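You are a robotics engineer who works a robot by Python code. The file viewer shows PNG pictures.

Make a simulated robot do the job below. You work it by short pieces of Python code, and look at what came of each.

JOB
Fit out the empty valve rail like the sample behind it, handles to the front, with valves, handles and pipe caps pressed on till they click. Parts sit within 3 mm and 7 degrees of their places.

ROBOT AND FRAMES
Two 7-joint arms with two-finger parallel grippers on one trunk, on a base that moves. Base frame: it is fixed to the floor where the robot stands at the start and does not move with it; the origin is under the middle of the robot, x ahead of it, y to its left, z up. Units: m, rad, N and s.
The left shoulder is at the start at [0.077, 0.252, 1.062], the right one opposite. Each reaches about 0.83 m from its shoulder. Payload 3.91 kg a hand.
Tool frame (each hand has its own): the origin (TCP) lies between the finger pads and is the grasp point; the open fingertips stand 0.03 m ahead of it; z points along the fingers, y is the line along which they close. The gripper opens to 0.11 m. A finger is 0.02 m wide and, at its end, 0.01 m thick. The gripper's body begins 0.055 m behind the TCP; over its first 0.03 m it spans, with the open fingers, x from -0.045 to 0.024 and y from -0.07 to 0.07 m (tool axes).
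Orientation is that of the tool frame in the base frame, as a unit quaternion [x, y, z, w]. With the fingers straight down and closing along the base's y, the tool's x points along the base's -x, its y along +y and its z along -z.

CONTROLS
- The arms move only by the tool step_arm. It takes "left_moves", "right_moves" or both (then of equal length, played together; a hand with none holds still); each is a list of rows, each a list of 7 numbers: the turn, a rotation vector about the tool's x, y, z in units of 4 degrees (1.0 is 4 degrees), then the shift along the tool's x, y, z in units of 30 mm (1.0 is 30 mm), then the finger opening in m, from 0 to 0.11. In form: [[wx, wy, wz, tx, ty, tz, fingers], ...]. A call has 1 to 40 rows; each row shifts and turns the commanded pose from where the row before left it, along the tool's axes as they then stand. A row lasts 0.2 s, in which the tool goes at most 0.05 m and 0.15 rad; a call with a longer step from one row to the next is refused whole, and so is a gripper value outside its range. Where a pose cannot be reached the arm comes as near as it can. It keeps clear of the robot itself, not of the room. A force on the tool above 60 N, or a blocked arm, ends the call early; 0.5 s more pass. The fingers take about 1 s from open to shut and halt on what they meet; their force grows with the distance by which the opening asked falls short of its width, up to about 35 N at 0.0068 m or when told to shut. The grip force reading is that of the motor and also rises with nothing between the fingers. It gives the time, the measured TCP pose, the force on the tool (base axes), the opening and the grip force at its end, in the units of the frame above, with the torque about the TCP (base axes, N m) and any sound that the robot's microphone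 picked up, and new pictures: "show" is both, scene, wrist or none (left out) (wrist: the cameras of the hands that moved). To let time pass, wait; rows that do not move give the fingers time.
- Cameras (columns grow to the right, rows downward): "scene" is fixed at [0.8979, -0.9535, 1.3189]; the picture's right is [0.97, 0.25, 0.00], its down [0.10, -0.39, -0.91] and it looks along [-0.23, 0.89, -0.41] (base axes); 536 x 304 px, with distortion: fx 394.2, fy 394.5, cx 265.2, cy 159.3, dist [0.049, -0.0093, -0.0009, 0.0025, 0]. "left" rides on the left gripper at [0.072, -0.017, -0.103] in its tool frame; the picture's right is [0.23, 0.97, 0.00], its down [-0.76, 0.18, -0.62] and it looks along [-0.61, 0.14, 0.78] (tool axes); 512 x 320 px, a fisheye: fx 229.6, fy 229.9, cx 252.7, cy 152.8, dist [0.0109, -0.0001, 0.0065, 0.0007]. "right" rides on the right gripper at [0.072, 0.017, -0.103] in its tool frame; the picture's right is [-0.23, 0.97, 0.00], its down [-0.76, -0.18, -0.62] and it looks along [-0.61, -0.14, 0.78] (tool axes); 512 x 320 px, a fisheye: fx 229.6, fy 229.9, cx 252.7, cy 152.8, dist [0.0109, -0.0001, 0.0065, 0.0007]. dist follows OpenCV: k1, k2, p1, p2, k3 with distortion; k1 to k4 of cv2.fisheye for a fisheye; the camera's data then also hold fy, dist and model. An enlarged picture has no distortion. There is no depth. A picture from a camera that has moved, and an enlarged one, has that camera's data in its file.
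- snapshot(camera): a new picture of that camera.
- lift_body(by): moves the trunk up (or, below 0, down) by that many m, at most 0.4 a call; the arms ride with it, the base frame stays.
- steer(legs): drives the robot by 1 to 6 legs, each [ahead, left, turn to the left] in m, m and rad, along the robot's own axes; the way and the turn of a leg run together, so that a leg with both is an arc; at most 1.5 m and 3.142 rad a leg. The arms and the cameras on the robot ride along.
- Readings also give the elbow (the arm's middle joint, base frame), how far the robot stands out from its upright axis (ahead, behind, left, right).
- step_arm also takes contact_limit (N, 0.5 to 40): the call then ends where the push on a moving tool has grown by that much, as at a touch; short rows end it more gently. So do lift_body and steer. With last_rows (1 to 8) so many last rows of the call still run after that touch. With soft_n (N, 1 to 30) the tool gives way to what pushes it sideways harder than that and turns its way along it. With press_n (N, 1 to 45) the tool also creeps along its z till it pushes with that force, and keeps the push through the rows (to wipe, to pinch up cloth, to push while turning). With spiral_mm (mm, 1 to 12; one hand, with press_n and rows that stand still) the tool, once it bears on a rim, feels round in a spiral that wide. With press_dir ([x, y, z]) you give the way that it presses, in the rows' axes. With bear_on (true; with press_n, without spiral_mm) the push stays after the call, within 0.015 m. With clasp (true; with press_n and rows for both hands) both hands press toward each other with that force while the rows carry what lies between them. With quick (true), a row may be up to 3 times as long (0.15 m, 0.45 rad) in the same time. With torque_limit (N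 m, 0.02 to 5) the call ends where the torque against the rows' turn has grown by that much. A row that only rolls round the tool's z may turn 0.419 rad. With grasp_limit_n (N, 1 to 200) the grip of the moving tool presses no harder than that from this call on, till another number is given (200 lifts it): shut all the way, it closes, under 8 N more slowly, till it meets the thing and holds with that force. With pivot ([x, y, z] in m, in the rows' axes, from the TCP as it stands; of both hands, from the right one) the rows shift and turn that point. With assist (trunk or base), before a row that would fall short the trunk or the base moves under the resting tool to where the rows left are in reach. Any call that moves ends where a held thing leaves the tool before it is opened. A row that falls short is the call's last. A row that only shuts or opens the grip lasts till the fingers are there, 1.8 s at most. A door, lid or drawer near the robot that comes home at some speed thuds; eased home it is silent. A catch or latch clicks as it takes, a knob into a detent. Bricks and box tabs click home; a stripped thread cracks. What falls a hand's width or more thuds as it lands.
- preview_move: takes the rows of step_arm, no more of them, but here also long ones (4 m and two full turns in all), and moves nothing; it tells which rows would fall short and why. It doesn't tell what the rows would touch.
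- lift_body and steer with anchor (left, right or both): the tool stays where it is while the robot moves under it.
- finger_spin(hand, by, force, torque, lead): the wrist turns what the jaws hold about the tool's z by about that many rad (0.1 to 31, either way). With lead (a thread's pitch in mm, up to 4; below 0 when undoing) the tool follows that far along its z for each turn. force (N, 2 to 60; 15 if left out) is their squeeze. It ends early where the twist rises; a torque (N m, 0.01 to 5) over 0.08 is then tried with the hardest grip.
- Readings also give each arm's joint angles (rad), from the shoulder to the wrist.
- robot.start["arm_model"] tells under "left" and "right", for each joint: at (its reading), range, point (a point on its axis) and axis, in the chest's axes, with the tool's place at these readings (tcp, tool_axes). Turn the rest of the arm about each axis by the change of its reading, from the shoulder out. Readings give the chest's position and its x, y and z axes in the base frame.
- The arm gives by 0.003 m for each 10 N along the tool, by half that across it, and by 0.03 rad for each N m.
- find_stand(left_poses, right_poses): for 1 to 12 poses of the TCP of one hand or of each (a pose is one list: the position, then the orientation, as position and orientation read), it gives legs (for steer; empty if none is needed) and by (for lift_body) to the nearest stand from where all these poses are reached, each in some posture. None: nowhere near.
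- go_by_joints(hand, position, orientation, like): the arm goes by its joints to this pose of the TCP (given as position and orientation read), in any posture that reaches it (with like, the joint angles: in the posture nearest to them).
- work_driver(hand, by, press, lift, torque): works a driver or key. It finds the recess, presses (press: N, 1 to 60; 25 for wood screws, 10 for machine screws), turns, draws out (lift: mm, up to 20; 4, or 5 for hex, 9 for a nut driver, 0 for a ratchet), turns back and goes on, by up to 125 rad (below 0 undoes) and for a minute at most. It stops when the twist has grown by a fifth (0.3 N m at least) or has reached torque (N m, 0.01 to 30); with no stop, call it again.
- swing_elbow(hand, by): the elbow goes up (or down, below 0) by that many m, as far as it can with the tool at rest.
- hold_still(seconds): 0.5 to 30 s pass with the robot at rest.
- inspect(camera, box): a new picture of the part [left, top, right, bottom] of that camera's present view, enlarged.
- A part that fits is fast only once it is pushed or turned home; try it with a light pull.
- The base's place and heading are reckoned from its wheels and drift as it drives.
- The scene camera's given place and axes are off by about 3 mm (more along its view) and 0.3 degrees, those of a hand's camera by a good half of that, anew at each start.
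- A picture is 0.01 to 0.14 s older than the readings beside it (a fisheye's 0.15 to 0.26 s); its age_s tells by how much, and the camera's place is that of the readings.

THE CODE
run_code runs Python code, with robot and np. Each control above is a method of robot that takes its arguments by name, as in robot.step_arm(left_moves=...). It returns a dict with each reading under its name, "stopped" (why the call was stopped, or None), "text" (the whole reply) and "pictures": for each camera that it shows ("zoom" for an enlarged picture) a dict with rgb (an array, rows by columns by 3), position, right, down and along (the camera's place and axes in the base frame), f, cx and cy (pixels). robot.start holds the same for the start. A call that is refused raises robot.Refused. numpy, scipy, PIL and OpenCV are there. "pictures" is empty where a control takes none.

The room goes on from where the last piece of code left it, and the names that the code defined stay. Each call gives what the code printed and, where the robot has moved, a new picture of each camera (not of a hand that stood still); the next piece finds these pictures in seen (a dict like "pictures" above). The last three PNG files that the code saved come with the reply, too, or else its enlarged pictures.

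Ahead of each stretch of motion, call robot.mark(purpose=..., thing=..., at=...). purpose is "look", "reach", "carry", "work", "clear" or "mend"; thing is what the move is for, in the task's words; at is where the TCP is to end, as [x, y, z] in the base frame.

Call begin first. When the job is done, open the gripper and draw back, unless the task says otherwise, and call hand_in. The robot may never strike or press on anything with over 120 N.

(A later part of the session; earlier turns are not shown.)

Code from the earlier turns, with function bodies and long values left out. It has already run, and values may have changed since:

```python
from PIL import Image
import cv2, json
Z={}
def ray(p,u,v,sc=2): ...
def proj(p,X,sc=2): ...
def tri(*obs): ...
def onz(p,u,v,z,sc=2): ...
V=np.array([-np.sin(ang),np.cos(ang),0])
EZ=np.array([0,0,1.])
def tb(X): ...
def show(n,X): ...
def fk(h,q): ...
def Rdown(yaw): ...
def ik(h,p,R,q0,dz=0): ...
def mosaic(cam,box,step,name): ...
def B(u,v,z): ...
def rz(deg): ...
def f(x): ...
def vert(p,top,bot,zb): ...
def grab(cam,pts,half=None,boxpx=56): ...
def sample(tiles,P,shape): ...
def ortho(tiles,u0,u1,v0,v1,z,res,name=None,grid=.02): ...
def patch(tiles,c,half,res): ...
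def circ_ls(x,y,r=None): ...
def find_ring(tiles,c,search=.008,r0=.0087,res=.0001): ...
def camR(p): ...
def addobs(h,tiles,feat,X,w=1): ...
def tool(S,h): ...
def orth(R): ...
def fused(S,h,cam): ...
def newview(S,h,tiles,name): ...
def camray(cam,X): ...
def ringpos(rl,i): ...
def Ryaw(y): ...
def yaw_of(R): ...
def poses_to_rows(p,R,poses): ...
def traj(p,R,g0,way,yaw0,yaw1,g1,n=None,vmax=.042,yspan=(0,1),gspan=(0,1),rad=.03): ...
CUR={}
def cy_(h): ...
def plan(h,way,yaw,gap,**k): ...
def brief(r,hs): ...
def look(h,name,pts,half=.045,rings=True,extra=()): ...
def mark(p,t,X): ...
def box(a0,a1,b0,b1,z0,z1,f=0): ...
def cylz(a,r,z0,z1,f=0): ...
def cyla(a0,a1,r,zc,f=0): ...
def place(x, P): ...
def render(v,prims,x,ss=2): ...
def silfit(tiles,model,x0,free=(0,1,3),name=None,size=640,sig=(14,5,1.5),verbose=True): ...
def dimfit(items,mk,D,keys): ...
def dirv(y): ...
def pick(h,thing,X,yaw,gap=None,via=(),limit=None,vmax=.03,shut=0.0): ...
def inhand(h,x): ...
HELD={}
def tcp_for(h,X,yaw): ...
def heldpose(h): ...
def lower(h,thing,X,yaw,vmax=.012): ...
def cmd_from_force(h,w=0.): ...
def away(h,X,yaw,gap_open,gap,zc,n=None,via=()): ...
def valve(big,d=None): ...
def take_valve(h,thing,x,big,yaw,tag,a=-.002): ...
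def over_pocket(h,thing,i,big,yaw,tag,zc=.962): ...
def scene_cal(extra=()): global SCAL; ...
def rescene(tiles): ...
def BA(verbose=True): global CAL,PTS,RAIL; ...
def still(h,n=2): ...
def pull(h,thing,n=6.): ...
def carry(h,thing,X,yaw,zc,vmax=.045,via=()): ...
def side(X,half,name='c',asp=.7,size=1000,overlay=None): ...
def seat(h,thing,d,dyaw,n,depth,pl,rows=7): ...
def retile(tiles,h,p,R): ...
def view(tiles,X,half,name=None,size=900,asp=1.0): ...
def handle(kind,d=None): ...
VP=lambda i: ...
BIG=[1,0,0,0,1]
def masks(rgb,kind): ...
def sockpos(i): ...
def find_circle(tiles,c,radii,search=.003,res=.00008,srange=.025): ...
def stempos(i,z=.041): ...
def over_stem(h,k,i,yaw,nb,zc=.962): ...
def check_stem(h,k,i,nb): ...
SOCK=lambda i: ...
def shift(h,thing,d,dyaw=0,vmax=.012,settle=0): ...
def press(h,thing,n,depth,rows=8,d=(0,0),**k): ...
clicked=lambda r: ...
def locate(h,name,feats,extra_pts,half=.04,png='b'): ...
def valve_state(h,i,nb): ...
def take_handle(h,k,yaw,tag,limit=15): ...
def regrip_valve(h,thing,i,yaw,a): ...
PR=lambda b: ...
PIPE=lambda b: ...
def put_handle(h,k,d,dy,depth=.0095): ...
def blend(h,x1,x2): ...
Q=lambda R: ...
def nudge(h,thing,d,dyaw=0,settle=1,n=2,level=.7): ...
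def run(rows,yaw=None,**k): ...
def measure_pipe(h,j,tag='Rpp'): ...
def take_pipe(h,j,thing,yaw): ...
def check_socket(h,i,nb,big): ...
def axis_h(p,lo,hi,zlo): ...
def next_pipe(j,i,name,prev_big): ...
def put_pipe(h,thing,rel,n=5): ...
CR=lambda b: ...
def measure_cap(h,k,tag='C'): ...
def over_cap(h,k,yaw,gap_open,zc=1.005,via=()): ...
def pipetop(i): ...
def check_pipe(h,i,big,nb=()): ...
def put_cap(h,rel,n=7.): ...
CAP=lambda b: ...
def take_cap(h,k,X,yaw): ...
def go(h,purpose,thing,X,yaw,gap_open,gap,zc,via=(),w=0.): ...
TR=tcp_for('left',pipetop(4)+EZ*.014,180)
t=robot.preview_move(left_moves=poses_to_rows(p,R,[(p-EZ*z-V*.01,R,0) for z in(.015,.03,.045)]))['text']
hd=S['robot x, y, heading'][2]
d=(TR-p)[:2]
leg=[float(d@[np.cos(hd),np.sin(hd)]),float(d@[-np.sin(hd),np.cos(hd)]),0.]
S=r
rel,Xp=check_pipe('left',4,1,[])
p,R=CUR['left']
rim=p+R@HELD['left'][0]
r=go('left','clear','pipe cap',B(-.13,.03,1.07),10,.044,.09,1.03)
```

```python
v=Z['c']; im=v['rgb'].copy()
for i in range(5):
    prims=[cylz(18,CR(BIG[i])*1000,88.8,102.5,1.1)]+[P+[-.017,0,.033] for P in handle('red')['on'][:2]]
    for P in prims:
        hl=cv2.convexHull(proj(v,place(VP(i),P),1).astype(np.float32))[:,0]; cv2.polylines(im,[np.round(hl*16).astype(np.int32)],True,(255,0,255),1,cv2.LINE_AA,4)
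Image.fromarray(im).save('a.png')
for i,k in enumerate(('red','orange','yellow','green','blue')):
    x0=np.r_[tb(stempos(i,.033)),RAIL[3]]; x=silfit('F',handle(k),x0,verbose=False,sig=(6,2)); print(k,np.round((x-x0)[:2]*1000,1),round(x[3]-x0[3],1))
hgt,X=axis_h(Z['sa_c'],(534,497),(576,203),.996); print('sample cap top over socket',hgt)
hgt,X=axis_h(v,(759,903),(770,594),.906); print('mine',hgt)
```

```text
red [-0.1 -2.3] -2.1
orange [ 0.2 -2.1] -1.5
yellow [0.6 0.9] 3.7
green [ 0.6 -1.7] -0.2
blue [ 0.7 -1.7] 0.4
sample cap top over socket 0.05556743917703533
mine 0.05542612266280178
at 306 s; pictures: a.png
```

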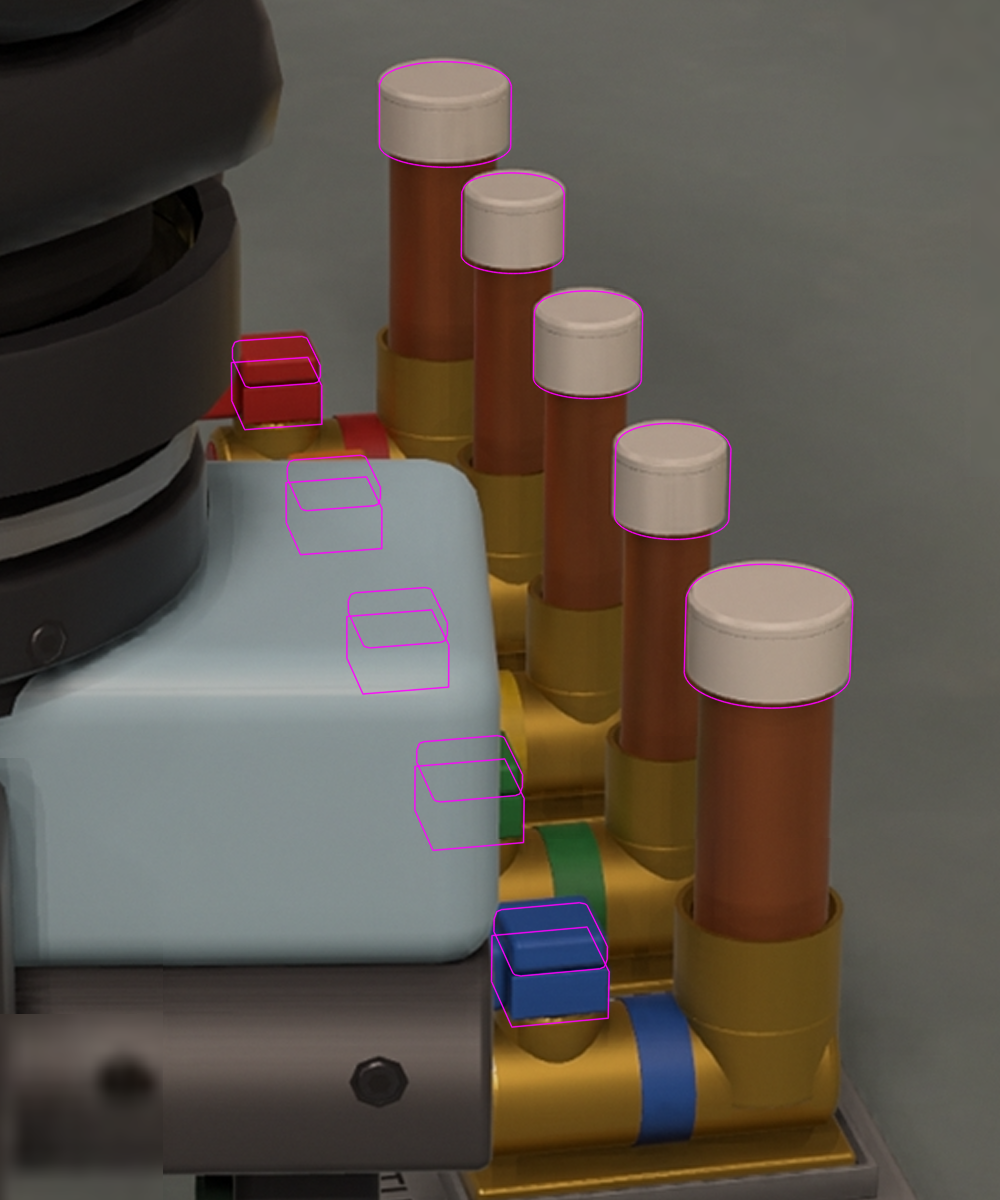

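Request:
hand_in()

```text
Handed in.
```

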